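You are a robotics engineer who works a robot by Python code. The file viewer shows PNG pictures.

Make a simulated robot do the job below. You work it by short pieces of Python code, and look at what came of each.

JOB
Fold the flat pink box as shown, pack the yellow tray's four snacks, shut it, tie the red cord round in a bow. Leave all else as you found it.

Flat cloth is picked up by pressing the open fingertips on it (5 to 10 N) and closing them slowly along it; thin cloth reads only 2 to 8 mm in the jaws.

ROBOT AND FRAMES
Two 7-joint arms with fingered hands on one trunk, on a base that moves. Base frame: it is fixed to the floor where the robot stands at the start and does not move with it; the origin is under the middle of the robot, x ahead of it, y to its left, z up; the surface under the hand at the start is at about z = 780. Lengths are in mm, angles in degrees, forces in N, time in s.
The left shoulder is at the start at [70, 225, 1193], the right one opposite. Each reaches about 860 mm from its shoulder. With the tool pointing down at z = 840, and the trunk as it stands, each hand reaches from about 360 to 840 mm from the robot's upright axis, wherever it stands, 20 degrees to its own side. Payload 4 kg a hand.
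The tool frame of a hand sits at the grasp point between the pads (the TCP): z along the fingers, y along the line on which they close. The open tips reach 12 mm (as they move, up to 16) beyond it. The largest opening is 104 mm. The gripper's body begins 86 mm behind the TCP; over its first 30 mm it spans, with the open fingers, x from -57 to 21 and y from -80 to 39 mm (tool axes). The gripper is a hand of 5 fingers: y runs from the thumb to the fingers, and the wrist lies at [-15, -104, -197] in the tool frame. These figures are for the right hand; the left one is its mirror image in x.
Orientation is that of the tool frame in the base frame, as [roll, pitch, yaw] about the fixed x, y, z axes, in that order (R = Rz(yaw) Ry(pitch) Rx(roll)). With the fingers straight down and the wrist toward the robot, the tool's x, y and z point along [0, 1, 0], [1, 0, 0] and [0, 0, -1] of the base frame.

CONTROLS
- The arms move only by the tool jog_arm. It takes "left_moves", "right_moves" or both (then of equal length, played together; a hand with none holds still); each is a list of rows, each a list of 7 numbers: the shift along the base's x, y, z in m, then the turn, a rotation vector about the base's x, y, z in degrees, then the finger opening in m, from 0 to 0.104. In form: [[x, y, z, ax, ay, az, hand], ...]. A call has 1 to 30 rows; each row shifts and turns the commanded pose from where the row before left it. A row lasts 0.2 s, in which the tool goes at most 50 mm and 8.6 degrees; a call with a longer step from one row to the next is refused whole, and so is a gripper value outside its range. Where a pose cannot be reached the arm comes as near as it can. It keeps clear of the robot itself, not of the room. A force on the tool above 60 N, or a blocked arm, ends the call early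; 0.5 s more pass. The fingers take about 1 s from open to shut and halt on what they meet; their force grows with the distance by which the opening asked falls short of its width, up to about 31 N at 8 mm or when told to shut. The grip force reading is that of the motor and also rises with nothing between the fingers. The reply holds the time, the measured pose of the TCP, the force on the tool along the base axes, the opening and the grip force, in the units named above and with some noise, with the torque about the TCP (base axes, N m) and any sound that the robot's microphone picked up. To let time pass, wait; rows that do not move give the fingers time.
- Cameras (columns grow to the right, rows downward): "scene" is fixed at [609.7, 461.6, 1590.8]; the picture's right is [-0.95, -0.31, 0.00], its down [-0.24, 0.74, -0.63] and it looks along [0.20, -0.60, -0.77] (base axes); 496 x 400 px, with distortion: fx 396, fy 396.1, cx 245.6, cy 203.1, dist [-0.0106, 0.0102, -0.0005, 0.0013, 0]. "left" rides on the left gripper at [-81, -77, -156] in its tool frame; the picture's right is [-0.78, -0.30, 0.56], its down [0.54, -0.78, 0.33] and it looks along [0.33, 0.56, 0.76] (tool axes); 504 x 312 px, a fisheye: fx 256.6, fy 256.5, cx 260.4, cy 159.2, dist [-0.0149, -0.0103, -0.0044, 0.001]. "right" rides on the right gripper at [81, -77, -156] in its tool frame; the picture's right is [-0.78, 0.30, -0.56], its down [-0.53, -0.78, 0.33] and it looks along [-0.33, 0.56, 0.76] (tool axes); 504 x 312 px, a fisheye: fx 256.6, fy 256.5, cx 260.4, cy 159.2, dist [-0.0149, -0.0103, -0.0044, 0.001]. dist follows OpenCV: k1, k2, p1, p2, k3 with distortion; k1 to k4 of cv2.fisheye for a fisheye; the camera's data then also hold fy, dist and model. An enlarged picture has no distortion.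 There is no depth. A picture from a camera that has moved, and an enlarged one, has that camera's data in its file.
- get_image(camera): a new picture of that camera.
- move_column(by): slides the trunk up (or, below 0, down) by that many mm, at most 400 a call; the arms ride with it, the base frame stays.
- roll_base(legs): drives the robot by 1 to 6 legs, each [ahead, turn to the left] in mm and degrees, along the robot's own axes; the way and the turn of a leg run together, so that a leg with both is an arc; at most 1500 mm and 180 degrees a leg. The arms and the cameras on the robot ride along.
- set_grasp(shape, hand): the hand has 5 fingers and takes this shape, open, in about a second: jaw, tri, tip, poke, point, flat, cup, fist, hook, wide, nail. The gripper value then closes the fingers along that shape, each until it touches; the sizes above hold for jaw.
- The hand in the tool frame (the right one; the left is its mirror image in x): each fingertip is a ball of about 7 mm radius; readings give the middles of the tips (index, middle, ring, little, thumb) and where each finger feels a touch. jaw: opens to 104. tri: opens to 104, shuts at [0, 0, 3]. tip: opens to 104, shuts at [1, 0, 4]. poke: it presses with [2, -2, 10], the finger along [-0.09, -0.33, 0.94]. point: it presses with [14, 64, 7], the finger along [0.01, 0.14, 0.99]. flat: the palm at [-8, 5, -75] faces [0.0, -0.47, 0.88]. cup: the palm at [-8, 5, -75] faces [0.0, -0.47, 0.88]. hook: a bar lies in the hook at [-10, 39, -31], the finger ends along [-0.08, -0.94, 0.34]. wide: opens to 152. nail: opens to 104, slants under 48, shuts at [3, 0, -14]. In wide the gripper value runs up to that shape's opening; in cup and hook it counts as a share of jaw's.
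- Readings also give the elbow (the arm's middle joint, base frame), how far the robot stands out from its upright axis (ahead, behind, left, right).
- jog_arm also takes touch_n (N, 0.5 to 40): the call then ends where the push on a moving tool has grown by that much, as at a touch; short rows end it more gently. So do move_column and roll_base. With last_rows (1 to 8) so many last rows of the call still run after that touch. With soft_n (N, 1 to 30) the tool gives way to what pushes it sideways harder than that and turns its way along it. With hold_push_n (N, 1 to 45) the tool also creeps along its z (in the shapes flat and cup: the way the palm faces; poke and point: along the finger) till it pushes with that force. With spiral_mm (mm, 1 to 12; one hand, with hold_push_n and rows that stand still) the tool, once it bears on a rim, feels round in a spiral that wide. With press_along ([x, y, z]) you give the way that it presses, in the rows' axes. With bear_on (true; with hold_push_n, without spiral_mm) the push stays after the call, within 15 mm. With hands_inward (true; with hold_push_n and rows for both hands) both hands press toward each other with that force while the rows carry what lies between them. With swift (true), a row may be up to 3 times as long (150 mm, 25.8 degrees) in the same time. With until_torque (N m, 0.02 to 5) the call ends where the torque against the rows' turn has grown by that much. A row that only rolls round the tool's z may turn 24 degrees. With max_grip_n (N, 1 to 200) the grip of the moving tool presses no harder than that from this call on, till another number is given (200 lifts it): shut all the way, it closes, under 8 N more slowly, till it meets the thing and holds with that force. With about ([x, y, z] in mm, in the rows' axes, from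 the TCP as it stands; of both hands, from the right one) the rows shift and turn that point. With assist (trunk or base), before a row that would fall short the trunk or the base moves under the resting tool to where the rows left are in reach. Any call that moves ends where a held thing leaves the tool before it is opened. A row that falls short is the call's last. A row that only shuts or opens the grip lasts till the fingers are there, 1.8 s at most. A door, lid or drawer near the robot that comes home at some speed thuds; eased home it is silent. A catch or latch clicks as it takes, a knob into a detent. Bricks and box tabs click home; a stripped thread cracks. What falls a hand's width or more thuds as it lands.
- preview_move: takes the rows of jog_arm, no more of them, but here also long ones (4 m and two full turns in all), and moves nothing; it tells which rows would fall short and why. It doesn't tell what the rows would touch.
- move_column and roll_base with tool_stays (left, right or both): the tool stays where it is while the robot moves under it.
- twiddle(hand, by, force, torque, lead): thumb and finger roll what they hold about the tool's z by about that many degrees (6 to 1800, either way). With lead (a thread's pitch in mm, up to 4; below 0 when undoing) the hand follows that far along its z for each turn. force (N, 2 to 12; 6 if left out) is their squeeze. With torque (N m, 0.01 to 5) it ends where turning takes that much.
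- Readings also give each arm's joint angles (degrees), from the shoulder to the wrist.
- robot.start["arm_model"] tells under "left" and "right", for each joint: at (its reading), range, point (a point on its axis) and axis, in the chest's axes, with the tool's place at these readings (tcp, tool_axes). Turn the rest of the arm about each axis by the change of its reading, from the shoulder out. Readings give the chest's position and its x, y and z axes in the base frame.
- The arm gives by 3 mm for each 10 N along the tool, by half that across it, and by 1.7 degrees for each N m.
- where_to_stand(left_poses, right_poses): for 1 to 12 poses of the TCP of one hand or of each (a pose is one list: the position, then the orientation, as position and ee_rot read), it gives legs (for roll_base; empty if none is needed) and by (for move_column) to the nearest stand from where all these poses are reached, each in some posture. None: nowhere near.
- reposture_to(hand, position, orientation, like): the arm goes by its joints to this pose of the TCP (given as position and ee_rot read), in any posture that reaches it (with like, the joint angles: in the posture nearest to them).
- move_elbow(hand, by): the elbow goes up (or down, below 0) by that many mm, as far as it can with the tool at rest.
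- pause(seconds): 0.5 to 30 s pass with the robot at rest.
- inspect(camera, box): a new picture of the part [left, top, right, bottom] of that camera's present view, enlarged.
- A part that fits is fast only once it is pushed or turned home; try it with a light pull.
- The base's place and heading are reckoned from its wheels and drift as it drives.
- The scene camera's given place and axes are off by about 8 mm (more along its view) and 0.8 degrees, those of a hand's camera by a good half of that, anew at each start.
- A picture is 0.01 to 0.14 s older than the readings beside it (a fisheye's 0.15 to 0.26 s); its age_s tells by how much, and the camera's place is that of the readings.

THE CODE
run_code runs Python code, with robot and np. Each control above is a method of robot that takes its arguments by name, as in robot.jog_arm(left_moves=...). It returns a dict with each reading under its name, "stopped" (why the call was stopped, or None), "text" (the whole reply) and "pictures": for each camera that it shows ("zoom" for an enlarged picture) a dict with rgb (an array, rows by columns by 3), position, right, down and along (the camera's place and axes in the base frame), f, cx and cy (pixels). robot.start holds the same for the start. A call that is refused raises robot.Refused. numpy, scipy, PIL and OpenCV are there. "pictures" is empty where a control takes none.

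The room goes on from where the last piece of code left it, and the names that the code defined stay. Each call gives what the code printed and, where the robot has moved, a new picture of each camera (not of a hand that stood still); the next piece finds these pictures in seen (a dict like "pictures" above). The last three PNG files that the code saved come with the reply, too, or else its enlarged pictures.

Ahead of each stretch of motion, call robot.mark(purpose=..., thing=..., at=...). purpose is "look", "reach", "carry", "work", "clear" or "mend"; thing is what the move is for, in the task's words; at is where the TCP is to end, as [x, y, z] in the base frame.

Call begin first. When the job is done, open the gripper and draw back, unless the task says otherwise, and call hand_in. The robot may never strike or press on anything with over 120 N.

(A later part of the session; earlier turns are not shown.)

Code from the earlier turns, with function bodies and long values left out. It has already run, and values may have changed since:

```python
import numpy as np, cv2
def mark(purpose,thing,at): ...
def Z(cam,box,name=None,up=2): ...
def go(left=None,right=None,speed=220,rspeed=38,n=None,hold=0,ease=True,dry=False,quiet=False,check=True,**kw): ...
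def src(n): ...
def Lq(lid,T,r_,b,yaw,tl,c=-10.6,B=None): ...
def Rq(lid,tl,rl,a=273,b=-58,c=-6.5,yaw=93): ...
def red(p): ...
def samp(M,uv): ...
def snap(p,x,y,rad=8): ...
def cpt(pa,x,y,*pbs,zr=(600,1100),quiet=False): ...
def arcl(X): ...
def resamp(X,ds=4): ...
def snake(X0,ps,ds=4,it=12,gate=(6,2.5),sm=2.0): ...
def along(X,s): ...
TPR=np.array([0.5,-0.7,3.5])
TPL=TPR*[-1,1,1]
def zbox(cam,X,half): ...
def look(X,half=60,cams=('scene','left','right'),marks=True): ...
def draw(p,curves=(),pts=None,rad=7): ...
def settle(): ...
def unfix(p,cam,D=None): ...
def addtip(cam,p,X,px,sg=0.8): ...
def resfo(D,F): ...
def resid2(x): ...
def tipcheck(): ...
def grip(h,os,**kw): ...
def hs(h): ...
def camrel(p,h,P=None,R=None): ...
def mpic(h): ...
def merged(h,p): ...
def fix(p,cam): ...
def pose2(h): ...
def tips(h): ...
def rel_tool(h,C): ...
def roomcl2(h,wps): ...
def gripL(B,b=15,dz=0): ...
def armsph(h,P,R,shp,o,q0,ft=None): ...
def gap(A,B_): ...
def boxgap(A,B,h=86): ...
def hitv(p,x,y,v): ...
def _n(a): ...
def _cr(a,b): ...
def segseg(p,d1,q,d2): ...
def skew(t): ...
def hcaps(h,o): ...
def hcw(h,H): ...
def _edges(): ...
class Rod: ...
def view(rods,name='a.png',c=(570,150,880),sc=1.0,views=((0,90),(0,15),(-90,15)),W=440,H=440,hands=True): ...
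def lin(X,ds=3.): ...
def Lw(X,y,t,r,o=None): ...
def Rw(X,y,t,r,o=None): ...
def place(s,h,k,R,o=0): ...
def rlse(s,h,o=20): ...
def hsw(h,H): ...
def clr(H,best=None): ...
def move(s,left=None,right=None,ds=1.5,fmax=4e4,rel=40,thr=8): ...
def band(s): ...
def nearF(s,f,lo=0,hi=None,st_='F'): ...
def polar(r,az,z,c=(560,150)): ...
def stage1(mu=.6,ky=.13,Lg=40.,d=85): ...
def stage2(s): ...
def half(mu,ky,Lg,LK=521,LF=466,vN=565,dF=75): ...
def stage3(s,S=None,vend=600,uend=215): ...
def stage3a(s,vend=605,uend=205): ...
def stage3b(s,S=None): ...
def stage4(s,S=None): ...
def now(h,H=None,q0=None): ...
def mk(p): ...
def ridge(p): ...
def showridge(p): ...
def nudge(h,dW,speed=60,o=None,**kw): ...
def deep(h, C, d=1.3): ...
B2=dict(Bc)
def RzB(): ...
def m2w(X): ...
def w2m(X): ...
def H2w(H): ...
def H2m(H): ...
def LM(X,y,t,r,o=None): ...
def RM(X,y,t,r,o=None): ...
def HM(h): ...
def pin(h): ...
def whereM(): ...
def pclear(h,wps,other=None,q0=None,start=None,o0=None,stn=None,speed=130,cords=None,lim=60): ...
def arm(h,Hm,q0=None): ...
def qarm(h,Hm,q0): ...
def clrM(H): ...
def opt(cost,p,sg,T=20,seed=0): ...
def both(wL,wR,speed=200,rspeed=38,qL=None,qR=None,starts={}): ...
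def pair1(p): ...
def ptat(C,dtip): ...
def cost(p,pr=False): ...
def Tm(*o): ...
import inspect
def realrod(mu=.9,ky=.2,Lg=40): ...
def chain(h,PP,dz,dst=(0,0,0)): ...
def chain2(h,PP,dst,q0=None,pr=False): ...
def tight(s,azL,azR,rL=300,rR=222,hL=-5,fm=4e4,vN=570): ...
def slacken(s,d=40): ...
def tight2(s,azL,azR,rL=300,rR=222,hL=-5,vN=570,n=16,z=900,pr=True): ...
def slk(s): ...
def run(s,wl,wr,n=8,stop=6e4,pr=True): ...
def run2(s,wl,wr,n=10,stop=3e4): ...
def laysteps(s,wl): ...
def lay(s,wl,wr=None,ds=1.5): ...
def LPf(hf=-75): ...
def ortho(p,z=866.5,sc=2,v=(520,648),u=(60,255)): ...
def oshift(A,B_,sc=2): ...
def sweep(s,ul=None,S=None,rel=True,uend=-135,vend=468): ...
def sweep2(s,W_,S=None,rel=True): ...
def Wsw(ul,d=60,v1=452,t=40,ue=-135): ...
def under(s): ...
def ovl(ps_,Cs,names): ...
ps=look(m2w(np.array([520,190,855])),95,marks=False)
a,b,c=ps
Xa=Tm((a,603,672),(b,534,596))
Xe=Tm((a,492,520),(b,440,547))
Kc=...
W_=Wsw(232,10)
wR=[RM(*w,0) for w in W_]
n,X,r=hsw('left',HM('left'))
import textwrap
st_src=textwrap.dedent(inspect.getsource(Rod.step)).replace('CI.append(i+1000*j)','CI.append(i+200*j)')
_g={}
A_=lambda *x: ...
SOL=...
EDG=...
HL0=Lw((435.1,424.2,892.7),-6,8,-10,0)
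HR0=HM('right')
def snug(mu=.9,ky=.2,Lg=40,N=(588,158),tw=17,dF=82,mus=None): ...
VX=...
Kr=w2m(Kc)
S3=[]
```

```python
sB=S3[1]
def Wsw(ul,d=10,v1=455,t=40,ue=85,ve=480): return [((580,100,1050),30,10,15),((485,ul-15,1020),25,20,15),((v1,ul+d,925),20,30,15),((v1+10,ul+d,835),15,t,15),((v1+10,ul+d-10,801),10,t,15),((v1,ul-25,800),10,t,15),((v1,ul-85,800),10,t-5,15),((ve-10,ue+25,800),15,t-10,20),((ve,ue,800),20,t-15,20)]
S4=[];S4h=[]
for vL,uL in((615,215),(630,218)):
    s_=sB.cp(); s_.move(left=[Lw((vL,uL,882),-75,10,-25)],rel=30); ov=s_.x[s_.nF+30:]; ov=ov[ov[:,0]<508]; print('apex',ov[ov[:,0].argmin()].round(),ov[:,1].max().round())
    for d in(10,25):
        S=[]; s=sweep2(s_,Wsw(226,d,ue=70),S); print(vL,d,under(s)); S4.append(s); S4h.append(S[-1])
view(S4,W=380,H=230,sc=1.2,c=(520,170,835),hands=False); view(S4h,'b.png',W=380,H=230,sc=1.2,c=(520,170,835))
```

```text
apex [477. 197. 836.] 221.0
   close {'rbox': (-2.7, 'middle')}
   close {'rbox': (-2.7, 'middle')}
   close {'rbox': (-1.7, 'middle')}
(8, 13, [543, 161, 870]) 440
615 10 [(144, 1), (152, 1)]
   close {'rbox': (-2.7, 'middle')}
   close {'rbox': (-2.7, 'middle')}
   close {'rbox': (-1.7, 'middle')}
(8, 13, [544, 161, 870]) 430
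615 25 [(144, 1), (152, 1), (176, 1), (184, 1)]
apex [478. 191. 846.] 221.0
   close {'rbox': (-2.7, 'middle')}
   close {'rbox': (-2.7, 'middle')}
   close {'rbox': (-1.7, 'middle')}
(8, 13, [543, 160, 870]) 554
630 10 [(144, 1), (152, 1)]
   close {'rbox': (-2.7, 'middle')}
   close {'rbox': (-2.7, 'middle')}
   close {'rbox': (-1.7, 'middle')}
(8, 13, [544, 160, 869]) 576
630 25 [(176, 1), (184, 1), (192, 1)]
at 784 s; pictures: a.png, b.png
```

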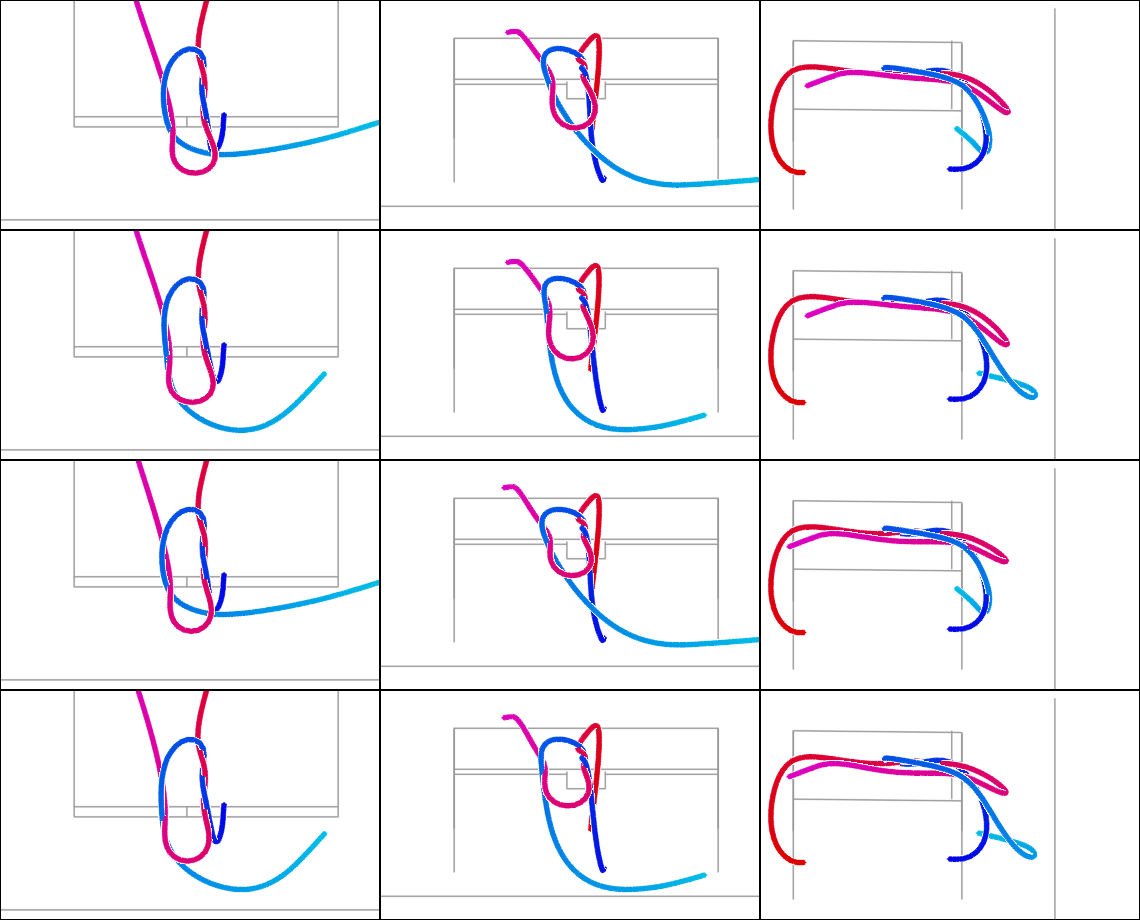

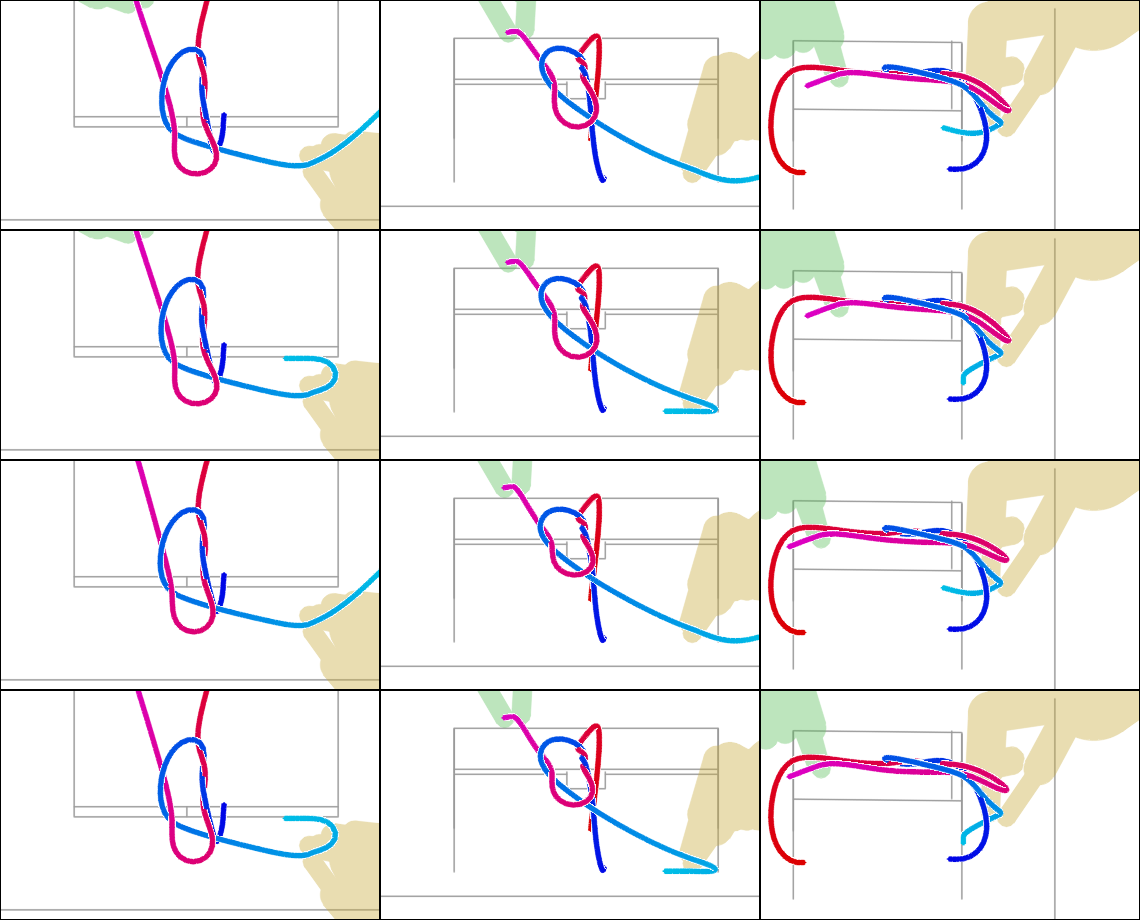

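```python
def vB(s):
    F2=lin(s.x[:s.nF][::-1],1.); K2=lin(s.x[s.nF:],1.); D=_n(F2[:260,None]-K2[None,:260]); i,j=np.where(D<3.2); return F2[i.min()].round(),F2[i.max()].round(),int(i.max())
def mv(s,l=None,r=None,rel=0,**k):
    s=s.cp(); s.move(left=[Lw(*w) for w in l] if l else None,right=[Rw(*w) for w in r] if r else None,rel=rel,**k); return s
s_=mv(sB,[((620,218,882),-75,10,-25)],rel=20); print(vB(s_))
S=[]
s=mv(s_,r=[((590,90,1040),30,10,15),((470,150,1010),20,20,15)]); print(vB(s),s.F)
for X in((420,160,990),(390,165,970),(360,170,960),(340,170,955)):
    s=mv(s,r=[(X,15,20,15)],fmax=6e3,ds=1); print(X,vB(s),round(s.F['right']),slk(s)); S.append(s)
view(S,W=380,H=230,sc=1.2,c=(520,170,875),hands=False)
```

```text
(array([518., 158., 868.]), array([583., 148., 868.]), 180)
(array([519., 157., 868.]), array([571., 153., 868.]), 174) {'left': np.float64(108.26431613991546), 'right': np.float64(273.813207211613)}
(420, 160, 990) (array([520., 157., 869.]), array([559., 152., 869.]), 162) 299 (8, 13, [536, 160, 872])
(390, 165, 970) (array([520., 157., 869.]), array([554., 151., 869.]), 157) 309 (8, 13, [536, 159, 872])
(360, 170, 960) (array([520., 157., 869.]), array([548., 151., 869.]), 151) 348 (9, 12, [533, 159, 872])
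(340, 170, 955) (array([508., 161., 864.]), array([538., 153., 870.]), 143) 336 (11, 12, [521, 162, 871])
at 784 s; pictures: a.png
```

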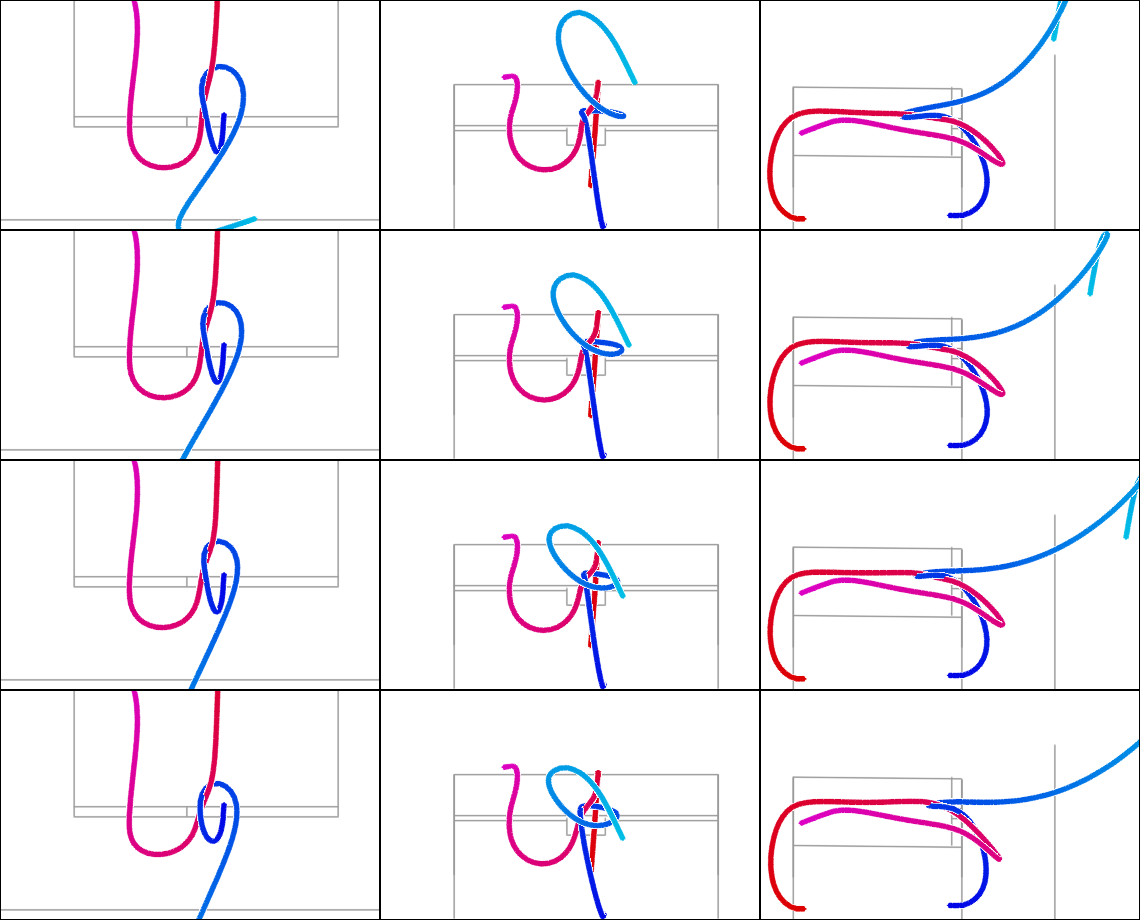

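```python
def edgeu(s):
    F2=lin(s.x[:s.nF][::-1],1.)[150:]; i=np.where((F2[:,0]<510)|(F2[:,1]>267))[0]; return F2[i[0]].round() if len(i) else None
sA=mv(s_,r=[((590,90,1040),30,10,15),((480,165,1035),22,15,15)]); S=[]
for X1,X2 in(((420,230,985),(410,265,880)),((430,250,990),(425,290,880)),((440,270,990),(440,310,880)),((410,250,980),(390,290,880))):
    s=mv(sA,r=[(X1,20,20,15),(X2,15,25,15),((X2[0]+20,X2[1]-10,815),12,30,15)],rel=20); print(X1,X2,vB(s)[1],edgeu(s)); S.append(s)
view(S,W=380,H=260,sc=1.1,c=(500,210,845),hands=False); SL=S
```

```text
(420, 230, 985) (410, 265, 880) [569. 165. 872.] [510. 231. 865.]
(430, 250, 990) (425, 290, 880) [569. 166. 872.] [510. 245. 865.]
(440, 270, 990) (440, 310, 880) [569. 167. 872.] [510. 260. 865.]
(410, 250, 980) (390, 290, 880) [563. 168. 873.] [510. 230. 865.]
at 784 s; pictures: a.png
```

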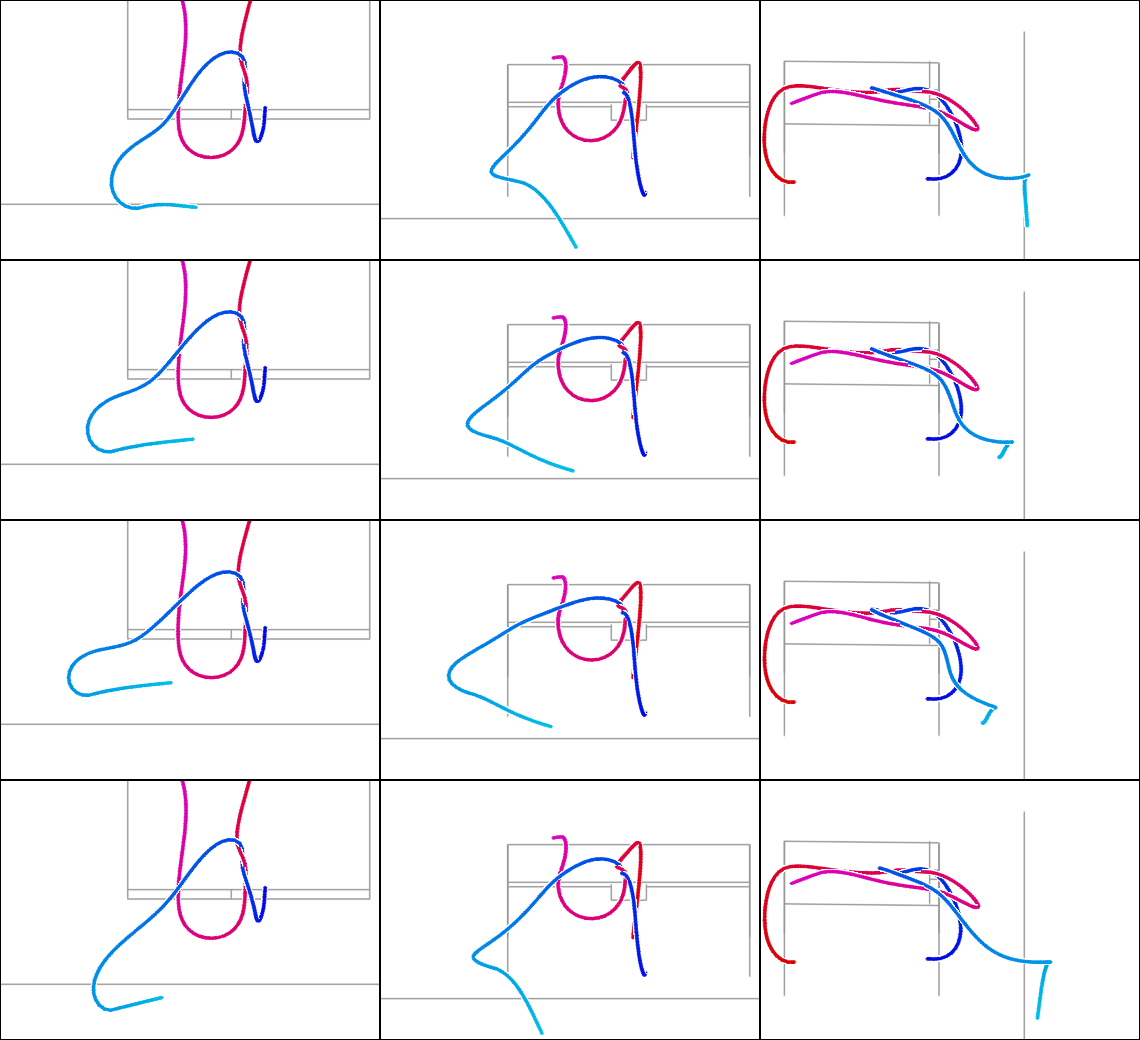

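```python
def rightsweep(s,ue=62,ve=478): return mv(s,r=[((452,235,801),10,38,15),((452,150,800),10,35,15),((ve-14,ue+35,800),12,30,18),((ve,ue,800),15,28,20)],rel=10,fmax=4e3)
def letgo(s):
    s=s.cp(); P,R,_=s.H['right']; rlse(s,'right'); s.move(right=[(P-R[:,2]*30+[-15,0,10],R,20),(P+[-40,0,75],R,14)],ds=3,rel=80,thr=-9); return s
S=[]
for s in (SL[0],SL[1]):
    s5=rightsweep(s); print(under(s5),vB(s5)[1],round(s5.F['right'])); s6=mv(s5,l=[((595,228,882),-75,10,-25),((578,228,882),-75,10,-25)],rel=30); s7=letgo(s6); S+=[s5,s6,s7]
view(S,W=380,H=230,sc=1.2,c=(520,160,835),hands=False); S7=S
```

```text
[(144, 1), (152, 1)] [568. 166. 872.] 278
[(144, 1), (152, 1)] [568. 166. 872.] 250
at 784 s; pictures: a.png
```

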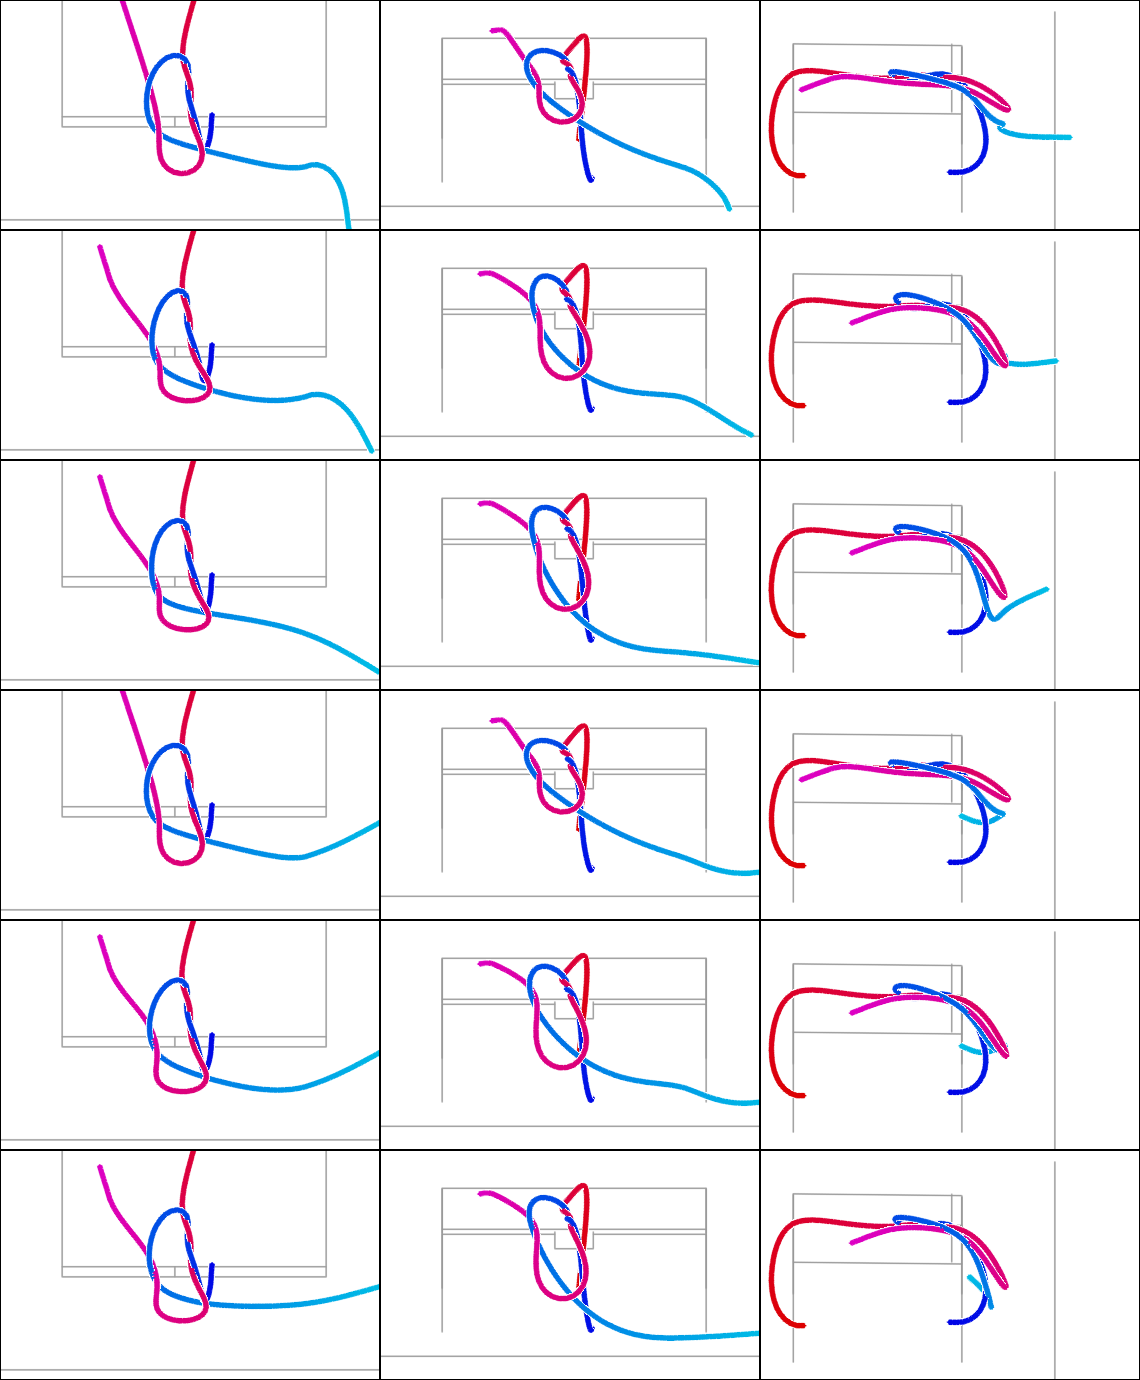

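```python
a_,b_,r_=hcaps('right',10); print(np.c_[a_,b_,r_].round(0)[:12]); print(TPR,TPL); src('hcaps'); src('hand_sph')
```

```text
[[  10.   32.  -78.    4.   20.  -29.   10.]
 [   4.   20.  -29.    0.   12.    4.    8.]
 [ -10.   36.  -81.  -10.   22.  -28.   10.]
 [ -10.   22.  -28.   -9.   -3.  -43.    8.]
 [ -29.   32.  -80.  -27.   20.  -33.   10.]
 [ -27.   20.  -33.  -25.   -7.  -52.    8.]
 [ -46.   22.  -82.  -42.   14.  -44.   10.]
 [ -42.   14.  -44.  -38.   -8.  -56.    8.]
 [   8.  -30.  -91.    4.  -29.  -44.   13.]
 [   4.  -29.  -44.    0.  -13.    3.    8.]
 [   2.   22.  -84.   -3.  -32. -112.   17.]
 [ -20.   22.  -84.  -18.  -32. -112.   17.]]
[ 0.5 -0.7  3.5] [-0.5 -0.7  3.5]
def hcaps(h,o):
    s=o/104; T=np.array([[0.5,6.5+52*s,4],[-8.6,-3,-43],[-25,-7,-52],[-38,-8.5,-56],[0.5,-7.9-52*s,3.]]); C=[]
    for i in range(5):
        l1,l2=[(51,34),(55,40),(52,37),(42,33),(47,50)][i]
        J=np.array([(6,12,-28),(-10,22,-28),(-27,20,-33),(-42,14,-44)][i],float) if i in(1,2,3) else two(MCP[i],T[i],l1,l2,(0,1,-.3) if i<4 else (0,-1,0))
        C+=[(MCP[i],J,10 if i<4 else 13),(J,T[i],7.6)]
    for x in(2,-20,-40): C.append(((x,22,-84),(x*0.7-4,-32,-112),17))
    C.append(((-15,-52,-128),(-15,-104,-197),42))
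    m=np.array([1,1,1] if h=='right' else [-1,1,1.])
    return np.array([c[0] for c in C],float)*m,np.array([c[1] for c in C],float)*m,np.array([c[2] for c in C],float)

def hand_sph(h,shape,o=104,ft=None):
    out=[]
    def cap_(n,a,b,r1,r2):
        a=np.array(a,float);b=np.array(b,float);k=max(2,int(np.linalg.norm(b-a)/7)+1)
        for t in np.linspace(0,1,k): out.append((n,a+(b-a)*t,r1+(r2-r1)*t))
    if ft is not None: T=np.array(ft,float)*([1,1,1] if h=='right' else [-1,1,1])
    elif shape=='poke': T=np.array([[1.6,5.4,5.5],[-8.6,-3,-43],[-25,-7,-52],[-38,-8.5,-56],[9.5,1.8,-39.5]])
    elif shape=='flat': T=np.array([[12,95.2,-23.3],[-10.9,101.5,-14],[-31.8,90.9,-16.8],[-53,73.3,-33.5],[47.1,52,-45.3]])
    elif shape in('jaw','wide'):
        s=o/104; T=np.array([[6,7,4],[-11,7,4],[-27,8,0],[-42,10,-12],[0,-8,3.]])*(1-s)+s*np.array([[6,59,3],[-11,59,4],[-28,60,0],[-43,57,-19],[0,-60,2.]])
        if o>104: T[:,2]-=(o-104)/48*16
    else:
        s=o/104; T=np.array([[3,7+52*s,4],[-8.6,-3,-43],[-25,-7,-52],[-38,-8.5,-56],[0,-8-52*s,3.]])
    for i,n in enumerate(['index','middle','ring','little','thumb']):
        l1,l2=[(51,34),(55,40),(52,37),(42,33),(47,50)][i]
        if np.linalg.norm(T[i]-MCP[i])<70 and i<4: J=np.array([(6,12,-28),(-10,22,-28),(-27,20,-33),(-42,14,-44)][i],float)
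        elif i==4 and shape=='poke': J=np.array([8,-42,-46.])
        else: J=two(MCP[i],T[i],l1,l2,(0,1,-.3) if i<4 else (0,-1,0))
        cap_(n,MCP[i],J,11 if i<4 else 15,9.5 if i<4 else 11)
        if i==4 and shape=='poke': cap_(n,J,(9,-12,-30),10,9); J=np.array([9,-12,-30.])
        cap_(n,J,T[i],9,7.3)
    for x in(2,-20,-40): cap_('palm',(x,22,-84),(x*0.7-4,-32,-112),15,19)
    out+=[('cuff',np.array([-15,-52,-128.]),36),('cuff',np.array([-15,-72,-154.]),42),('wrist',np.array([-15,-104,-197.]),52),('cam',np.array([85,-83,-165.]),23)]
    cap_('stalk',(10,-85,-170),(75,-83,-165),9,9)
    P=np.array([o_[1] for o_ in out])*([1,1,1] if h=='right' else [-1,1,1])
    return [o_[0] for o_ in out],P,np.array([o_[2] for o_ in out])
at 784 s; pictures: none, as the robot has not moved
```

```python
s5=S7[3]
sT=mv(s5,l=[((590,232,882),-75,10,-25),((560,240,882),-70,10,-25),((545,243,882),-65,10,-25)],r=[((480,66,802),15,28,20),((482,72,805),15,28,20),((484,78,806),15,28,20)],rel=30); sT2=letgo(sT)
sT3=letgo(mv(sT,r=[((486,55,800),15,28,20)],rel=10,fmax=4e3))
sS=mv(s5,r=[((470,75,850),15,20,20),((490,85,890),15,15,20),((545,85,885),15,15,20)],rel=30); sS1=mv(sS,l=[((595,228,882),-75,10,-25)],rel=30); sS2=letgo(sS1)
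view([sT,sT2,sT3,sS,sS1,sS2],W=380,H=230,sc=1.2,c=(520,160,835),hands=False)
```

```text
close {'rbox': (-2.9, 'middle')}
   close {'rbox': (-2.9, 'middle')}
   close {'rbox': (-3.8, 'middle')}
   close {'rbox': (-2.9, 'index')}
at 784 s; pictures: a.png
```

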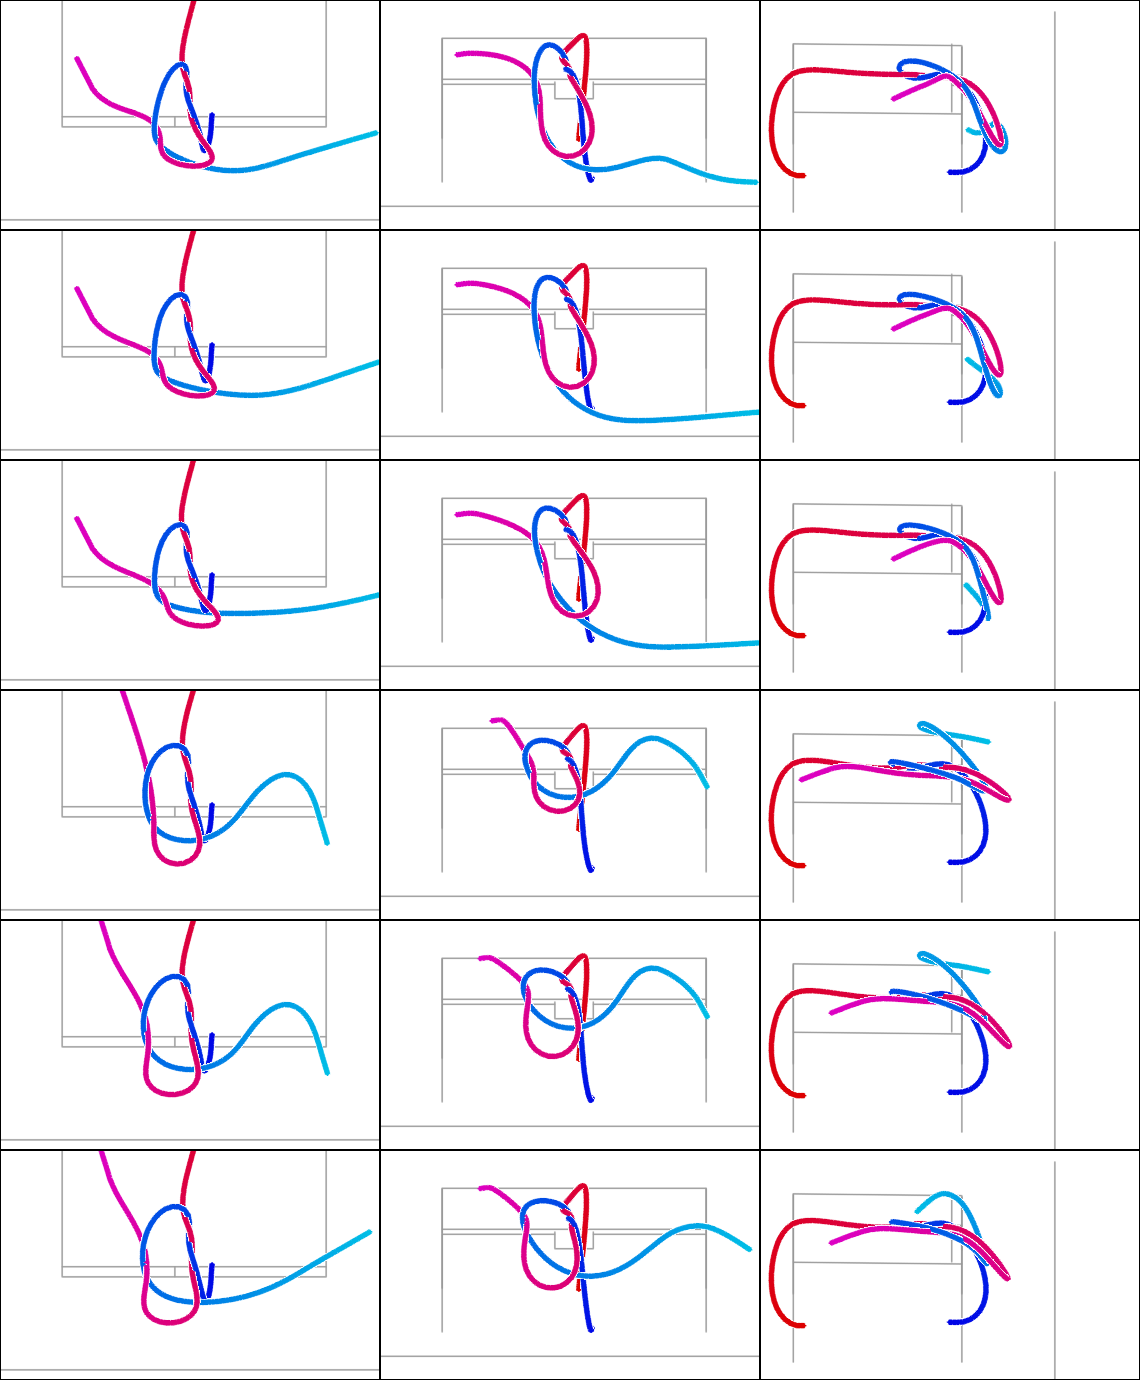

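```python
def sling(s,vp=560,up=105,h=72):
    return mv(s,r=[((452,235,801),10,38,15),((452,150,800),10,35,15),((458,105,815),18,28,18),((470,92,865),32,18,20),((505,up-5,895),55,12,20),((vp,up,884),h,10,20)],rel=20,fmax=4e3)
def letgo2(s):
    s=s.cp(); P,R,_=s.H['right']; rlse(s,'right',16); s.move(right=[(P-R[:,2]*25+[0,0,10],R,16),(P+[-20,-10,70],R,12)],ds=3,rel=120,thr=-9); return s
S=[]
for vp,up in((550,105),(570,105),(560,90)):
    s=sling(SL[1],vp,up); s=mv(s,l=[((598,226,882),-75,10,-25)],rel=30); s2=letgo2(s); S+=[s,s2]; print(under(s2),slk(s2))
view(S,W=380,H=230,sc=1.2,c=(545,160,845),hands=False); SS2=S
```

```text
[(152, 1)] (8, 13, [544, 162, 869])
[] (8, 13, [543, 162, 869])
[] (8, 13, [543, 162, 869])
at 784 s; pictures: a.png
```

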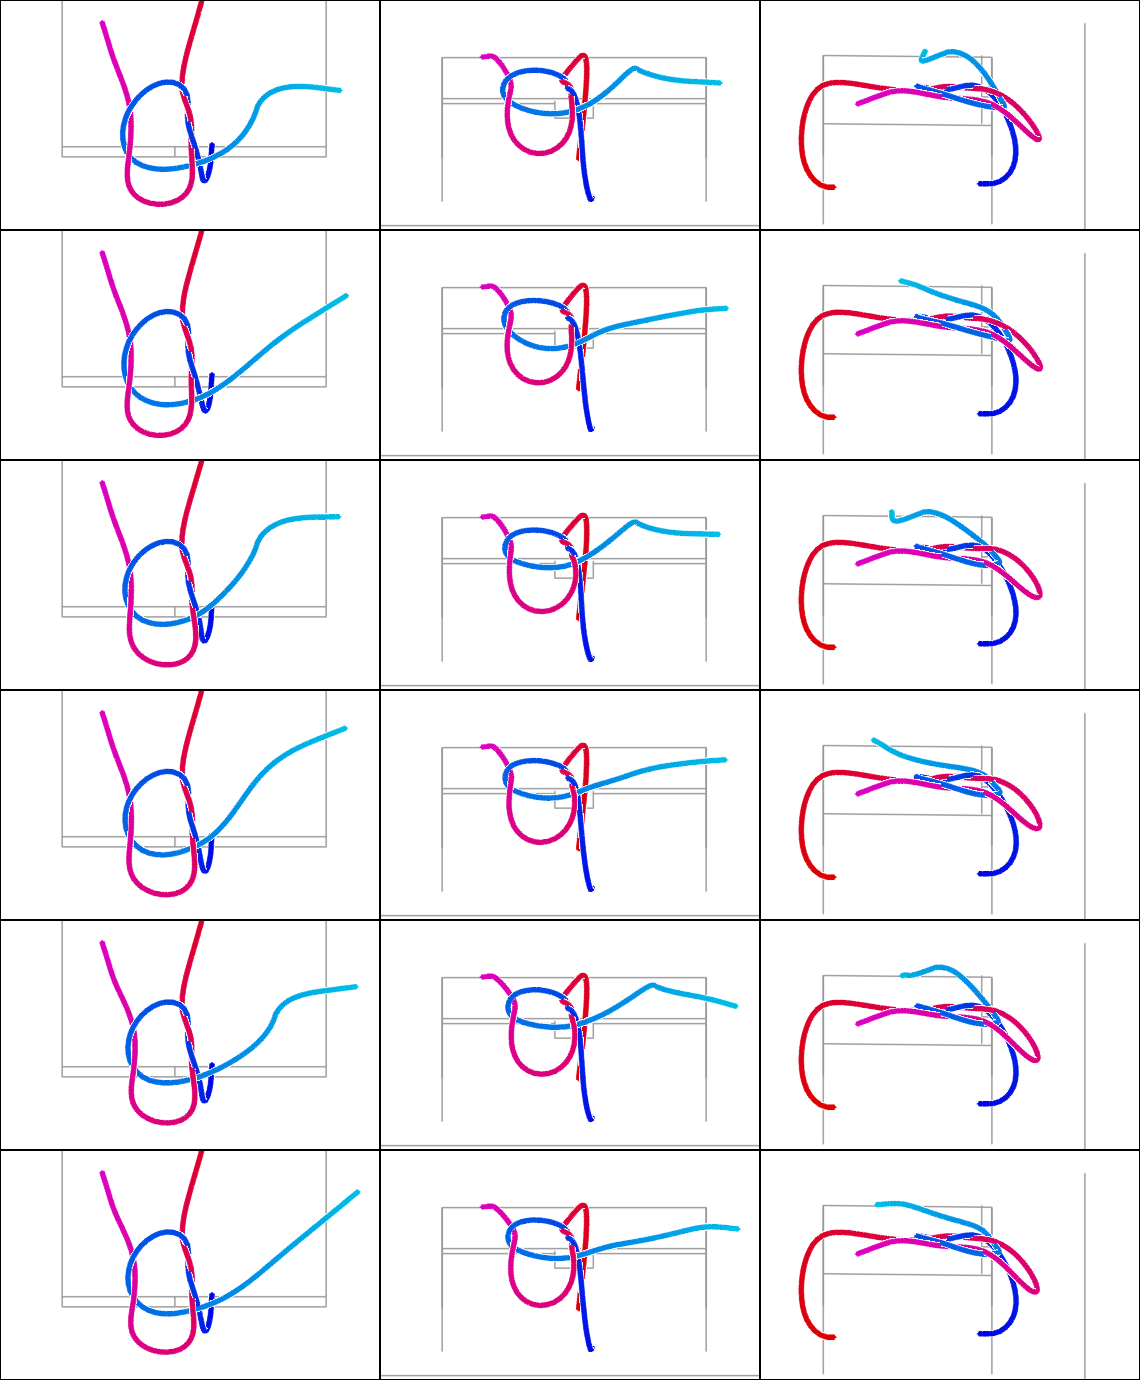

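```python
HLn=LM((620,218,882),-75,10,-25,0); cL,qLn,_=pclear('left',[HLn]); print(cL,qLn); oth=now('left',HLn,qLn)
WR=[((590,90,1040),30,10,15),((480,165,1035),22,15,15),((430,250,990),20,20,15),((425,290,880),15,25,15),((445,280,815),12,30,15),((452,235,802),10,36,15),((452,150,802),10,33,15),((458,105,815),18,28,18),((470,92,865),32,18,20),((505,100,895),55,12,20),((540,105,884),72,10,20)]
wR=[RM(*w,0) for w in WR]; q=None; cur=None
for w in wR:
    c,q,el=pclear('right',[w],other=oth,q0=q,start=cur,lim=75); cur=w[:2]; print(c,q)
```

```text
{'box': (8, 'thumb')} [ 60.  13. -54.  36. 103. -78. -59.]
{'sheet': (59, 'little'), 'box': (72, 'index')} [ 60.  40. -57. 107.  59. -60.  36.]
{'joint': (53, 'q4/4')} [ 52.  32. -63. 131.  27. -78.  68.]
{'joint': (52, 'q4/4'), 'other': (60, 'cam/upper')} [ 45.  16. -77. 128.   0. -87.  77.]
{'trunk': (69, 'wrist'), 'other': (39, 'cam/upper')} [ 34.  10. -88. 110. -24. -78.  90.]
{'table': (32, 'thumb'), 'box': (42, 'middle'), 'trunk': (70, 'wrist'), 'other': (63, 'cam/upper')} [ 30.  10. -91.  97. -37. -72. 102.]
{'table': (11, 'thumb'), 'box': (40, 'middle'), 'trunk': (60, 'wrist')} [ 28.  16. -92.  97. -48. -72. 110.]
{'table': (11, 'thumb'), 'box': (38, 'middle'), 'trunk': (61, 'wrist')} [ 29.  31. -92. 108. -45. -68. 112.]
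{'table': (18, 'thumb'), 'tray': (65, 'little'), 'box': (25, 'middle')} [ 36.  44. -93. 114. -38. -51. 114.]
{'table': (42, 'thumb'), 'tray': (73, 'little'), 'box': (13, 'ring')} [  60.   52. -102.  117.   -6.  -29.   98.]
{'box': (18, 'index'), 'joint': (53, 'q3/4')} [  95.   38. -134.  101.   18.    6.   89.]
{'box': (10, 'thumb'), 'joint': (23, 'q3/4')} [  96.   24. -141.   79.   14.   33.   91.]
at 784 s; pictures: none, as the robot has not moved
```

```python
print(both([HLn,HLn,HLn,HLn],wR[:4]))
mark('work','red cord',wR[3][0])
r=go([HLn],wR[:1],speed=130,rspeed=30,quiet=True)
r=go(None,wR[1:4],speed=120,rspeed=30); settle(); whereM()
ps=look(m2w(np.array([510,215,855])),110,marks=False)
```

```text
((79, 'upper', 'cam'), 'at 27/31')
R [393.3 258.7 884.8] ytr [29.7 25.  14.8] F [-0.1 -0.  -0.6] w 10.0 g 4.1 el [ 353 -169  975] q [ 35  11 -88 111 -24 -78  90]
L pinch(M) [618.4 217.8 883.3] ytr [-75.  10. -25.]
R pinch(M) [425.9 289.4 881.7] ytr [15. 25. 15.]
at 791 s; pictures: scene, right, left, a.png, b.png, c.png
```

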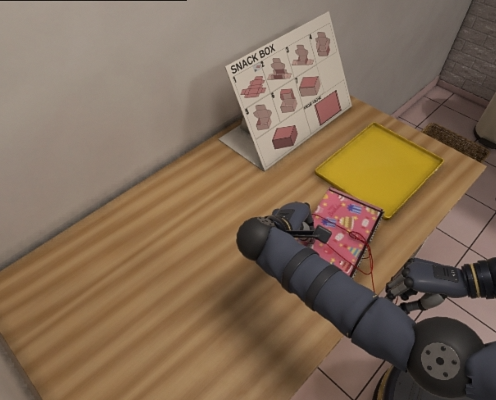

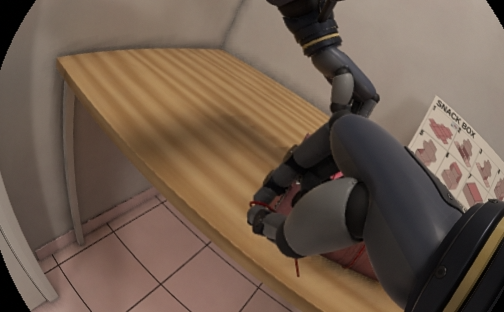

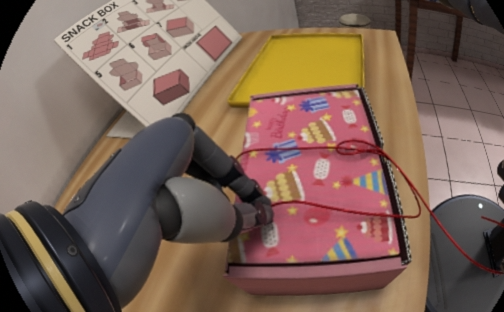

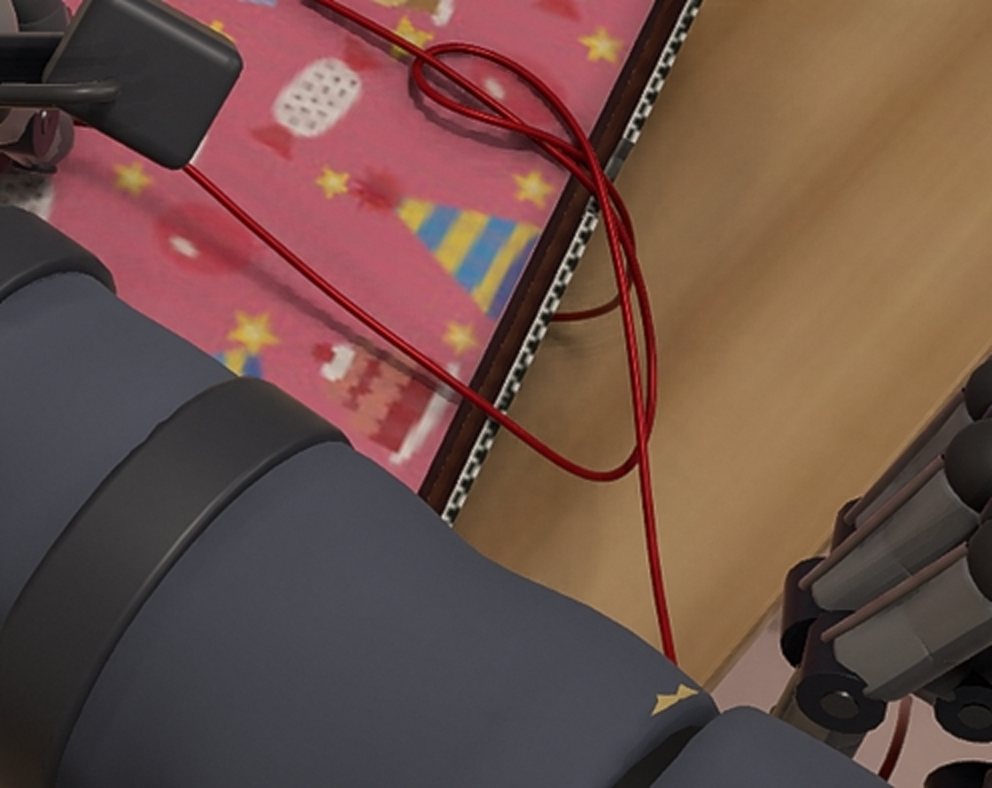

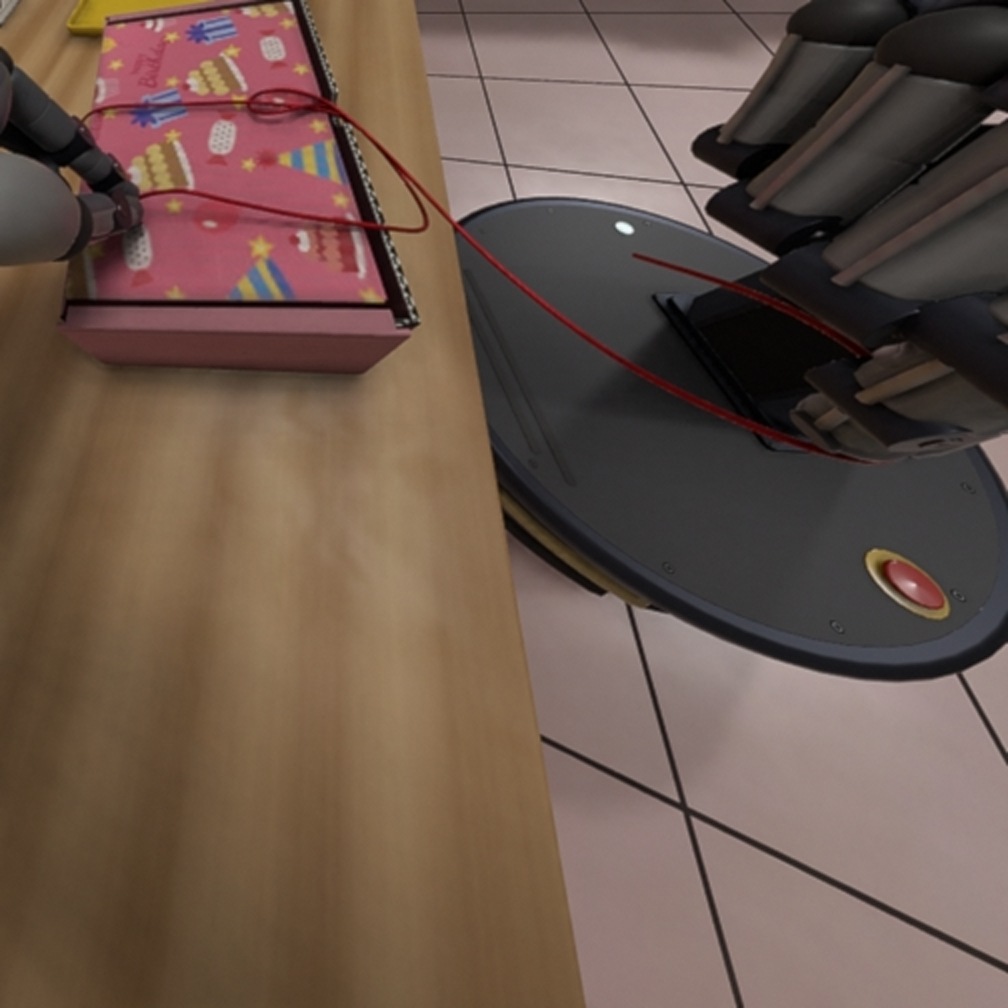

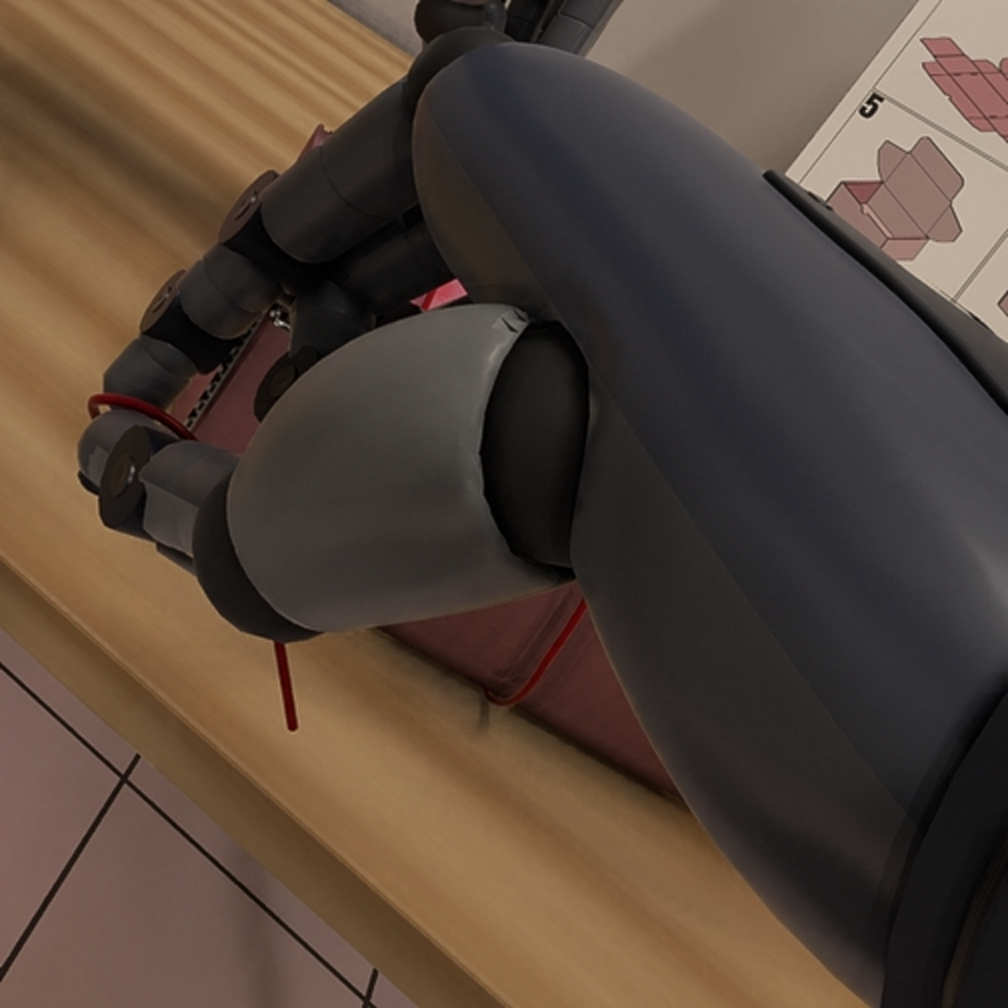

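```python
aa=Z('scene',zbox('scene',m2w(np.array([525,180,860])),65),'a.png'); aa['w']=.5; bb=Z('left',zbox('left',m2w(np.array([525,180,860])),65),'b.png')
def addtw(s,th,k1=None):
    s=s.cp(); k0=s.pin['right'][0]; k1=k1 or s.nF-33; t=np.diff(s.x,axis=0); t/=_n(t)[:,None]
    for k in range(k1):
        a=th*min(1,(k1-k)/(k1-k0)); s.m[k]=s.m[k]*np.cos(a)+np.cross(t[k],s.m[k])*np.sin(a)
    R=s.H['right'][1]; p=s.pin['right']; m=s.m[k0]@R; d=p[2]-p[1]; m-=d*(m@d)/(d@d); p[3]=m/_n(m); s.relax(30); return s
S=[]
for th in(-3,-1.5,1.5,3):
    s=addtw(sB,th); s=mv(s,l=[((618.4,217.8,883),-75,10,-25)],r=WR[:1]); s=mv(s,r=WR[1:4],rel=30); S.append(s); print(th,vB(s)[1],edgeu(s))
view(S,'c.png',W=380,H=230,sc=1.2,c=(510,200,860),hands=False); STW=S
```

```text
-3 [568. 165. 872.] [510. 249. 866.]
-1.5 [568. 164. 872.] [510. 247. 866.]
1.5 [568. 165. 872.] [510. 243. 866.]
3 [505. 164. 863.] [510. 157. 866.]
at 791 s; pictures: a.png, b.png, c.png
```

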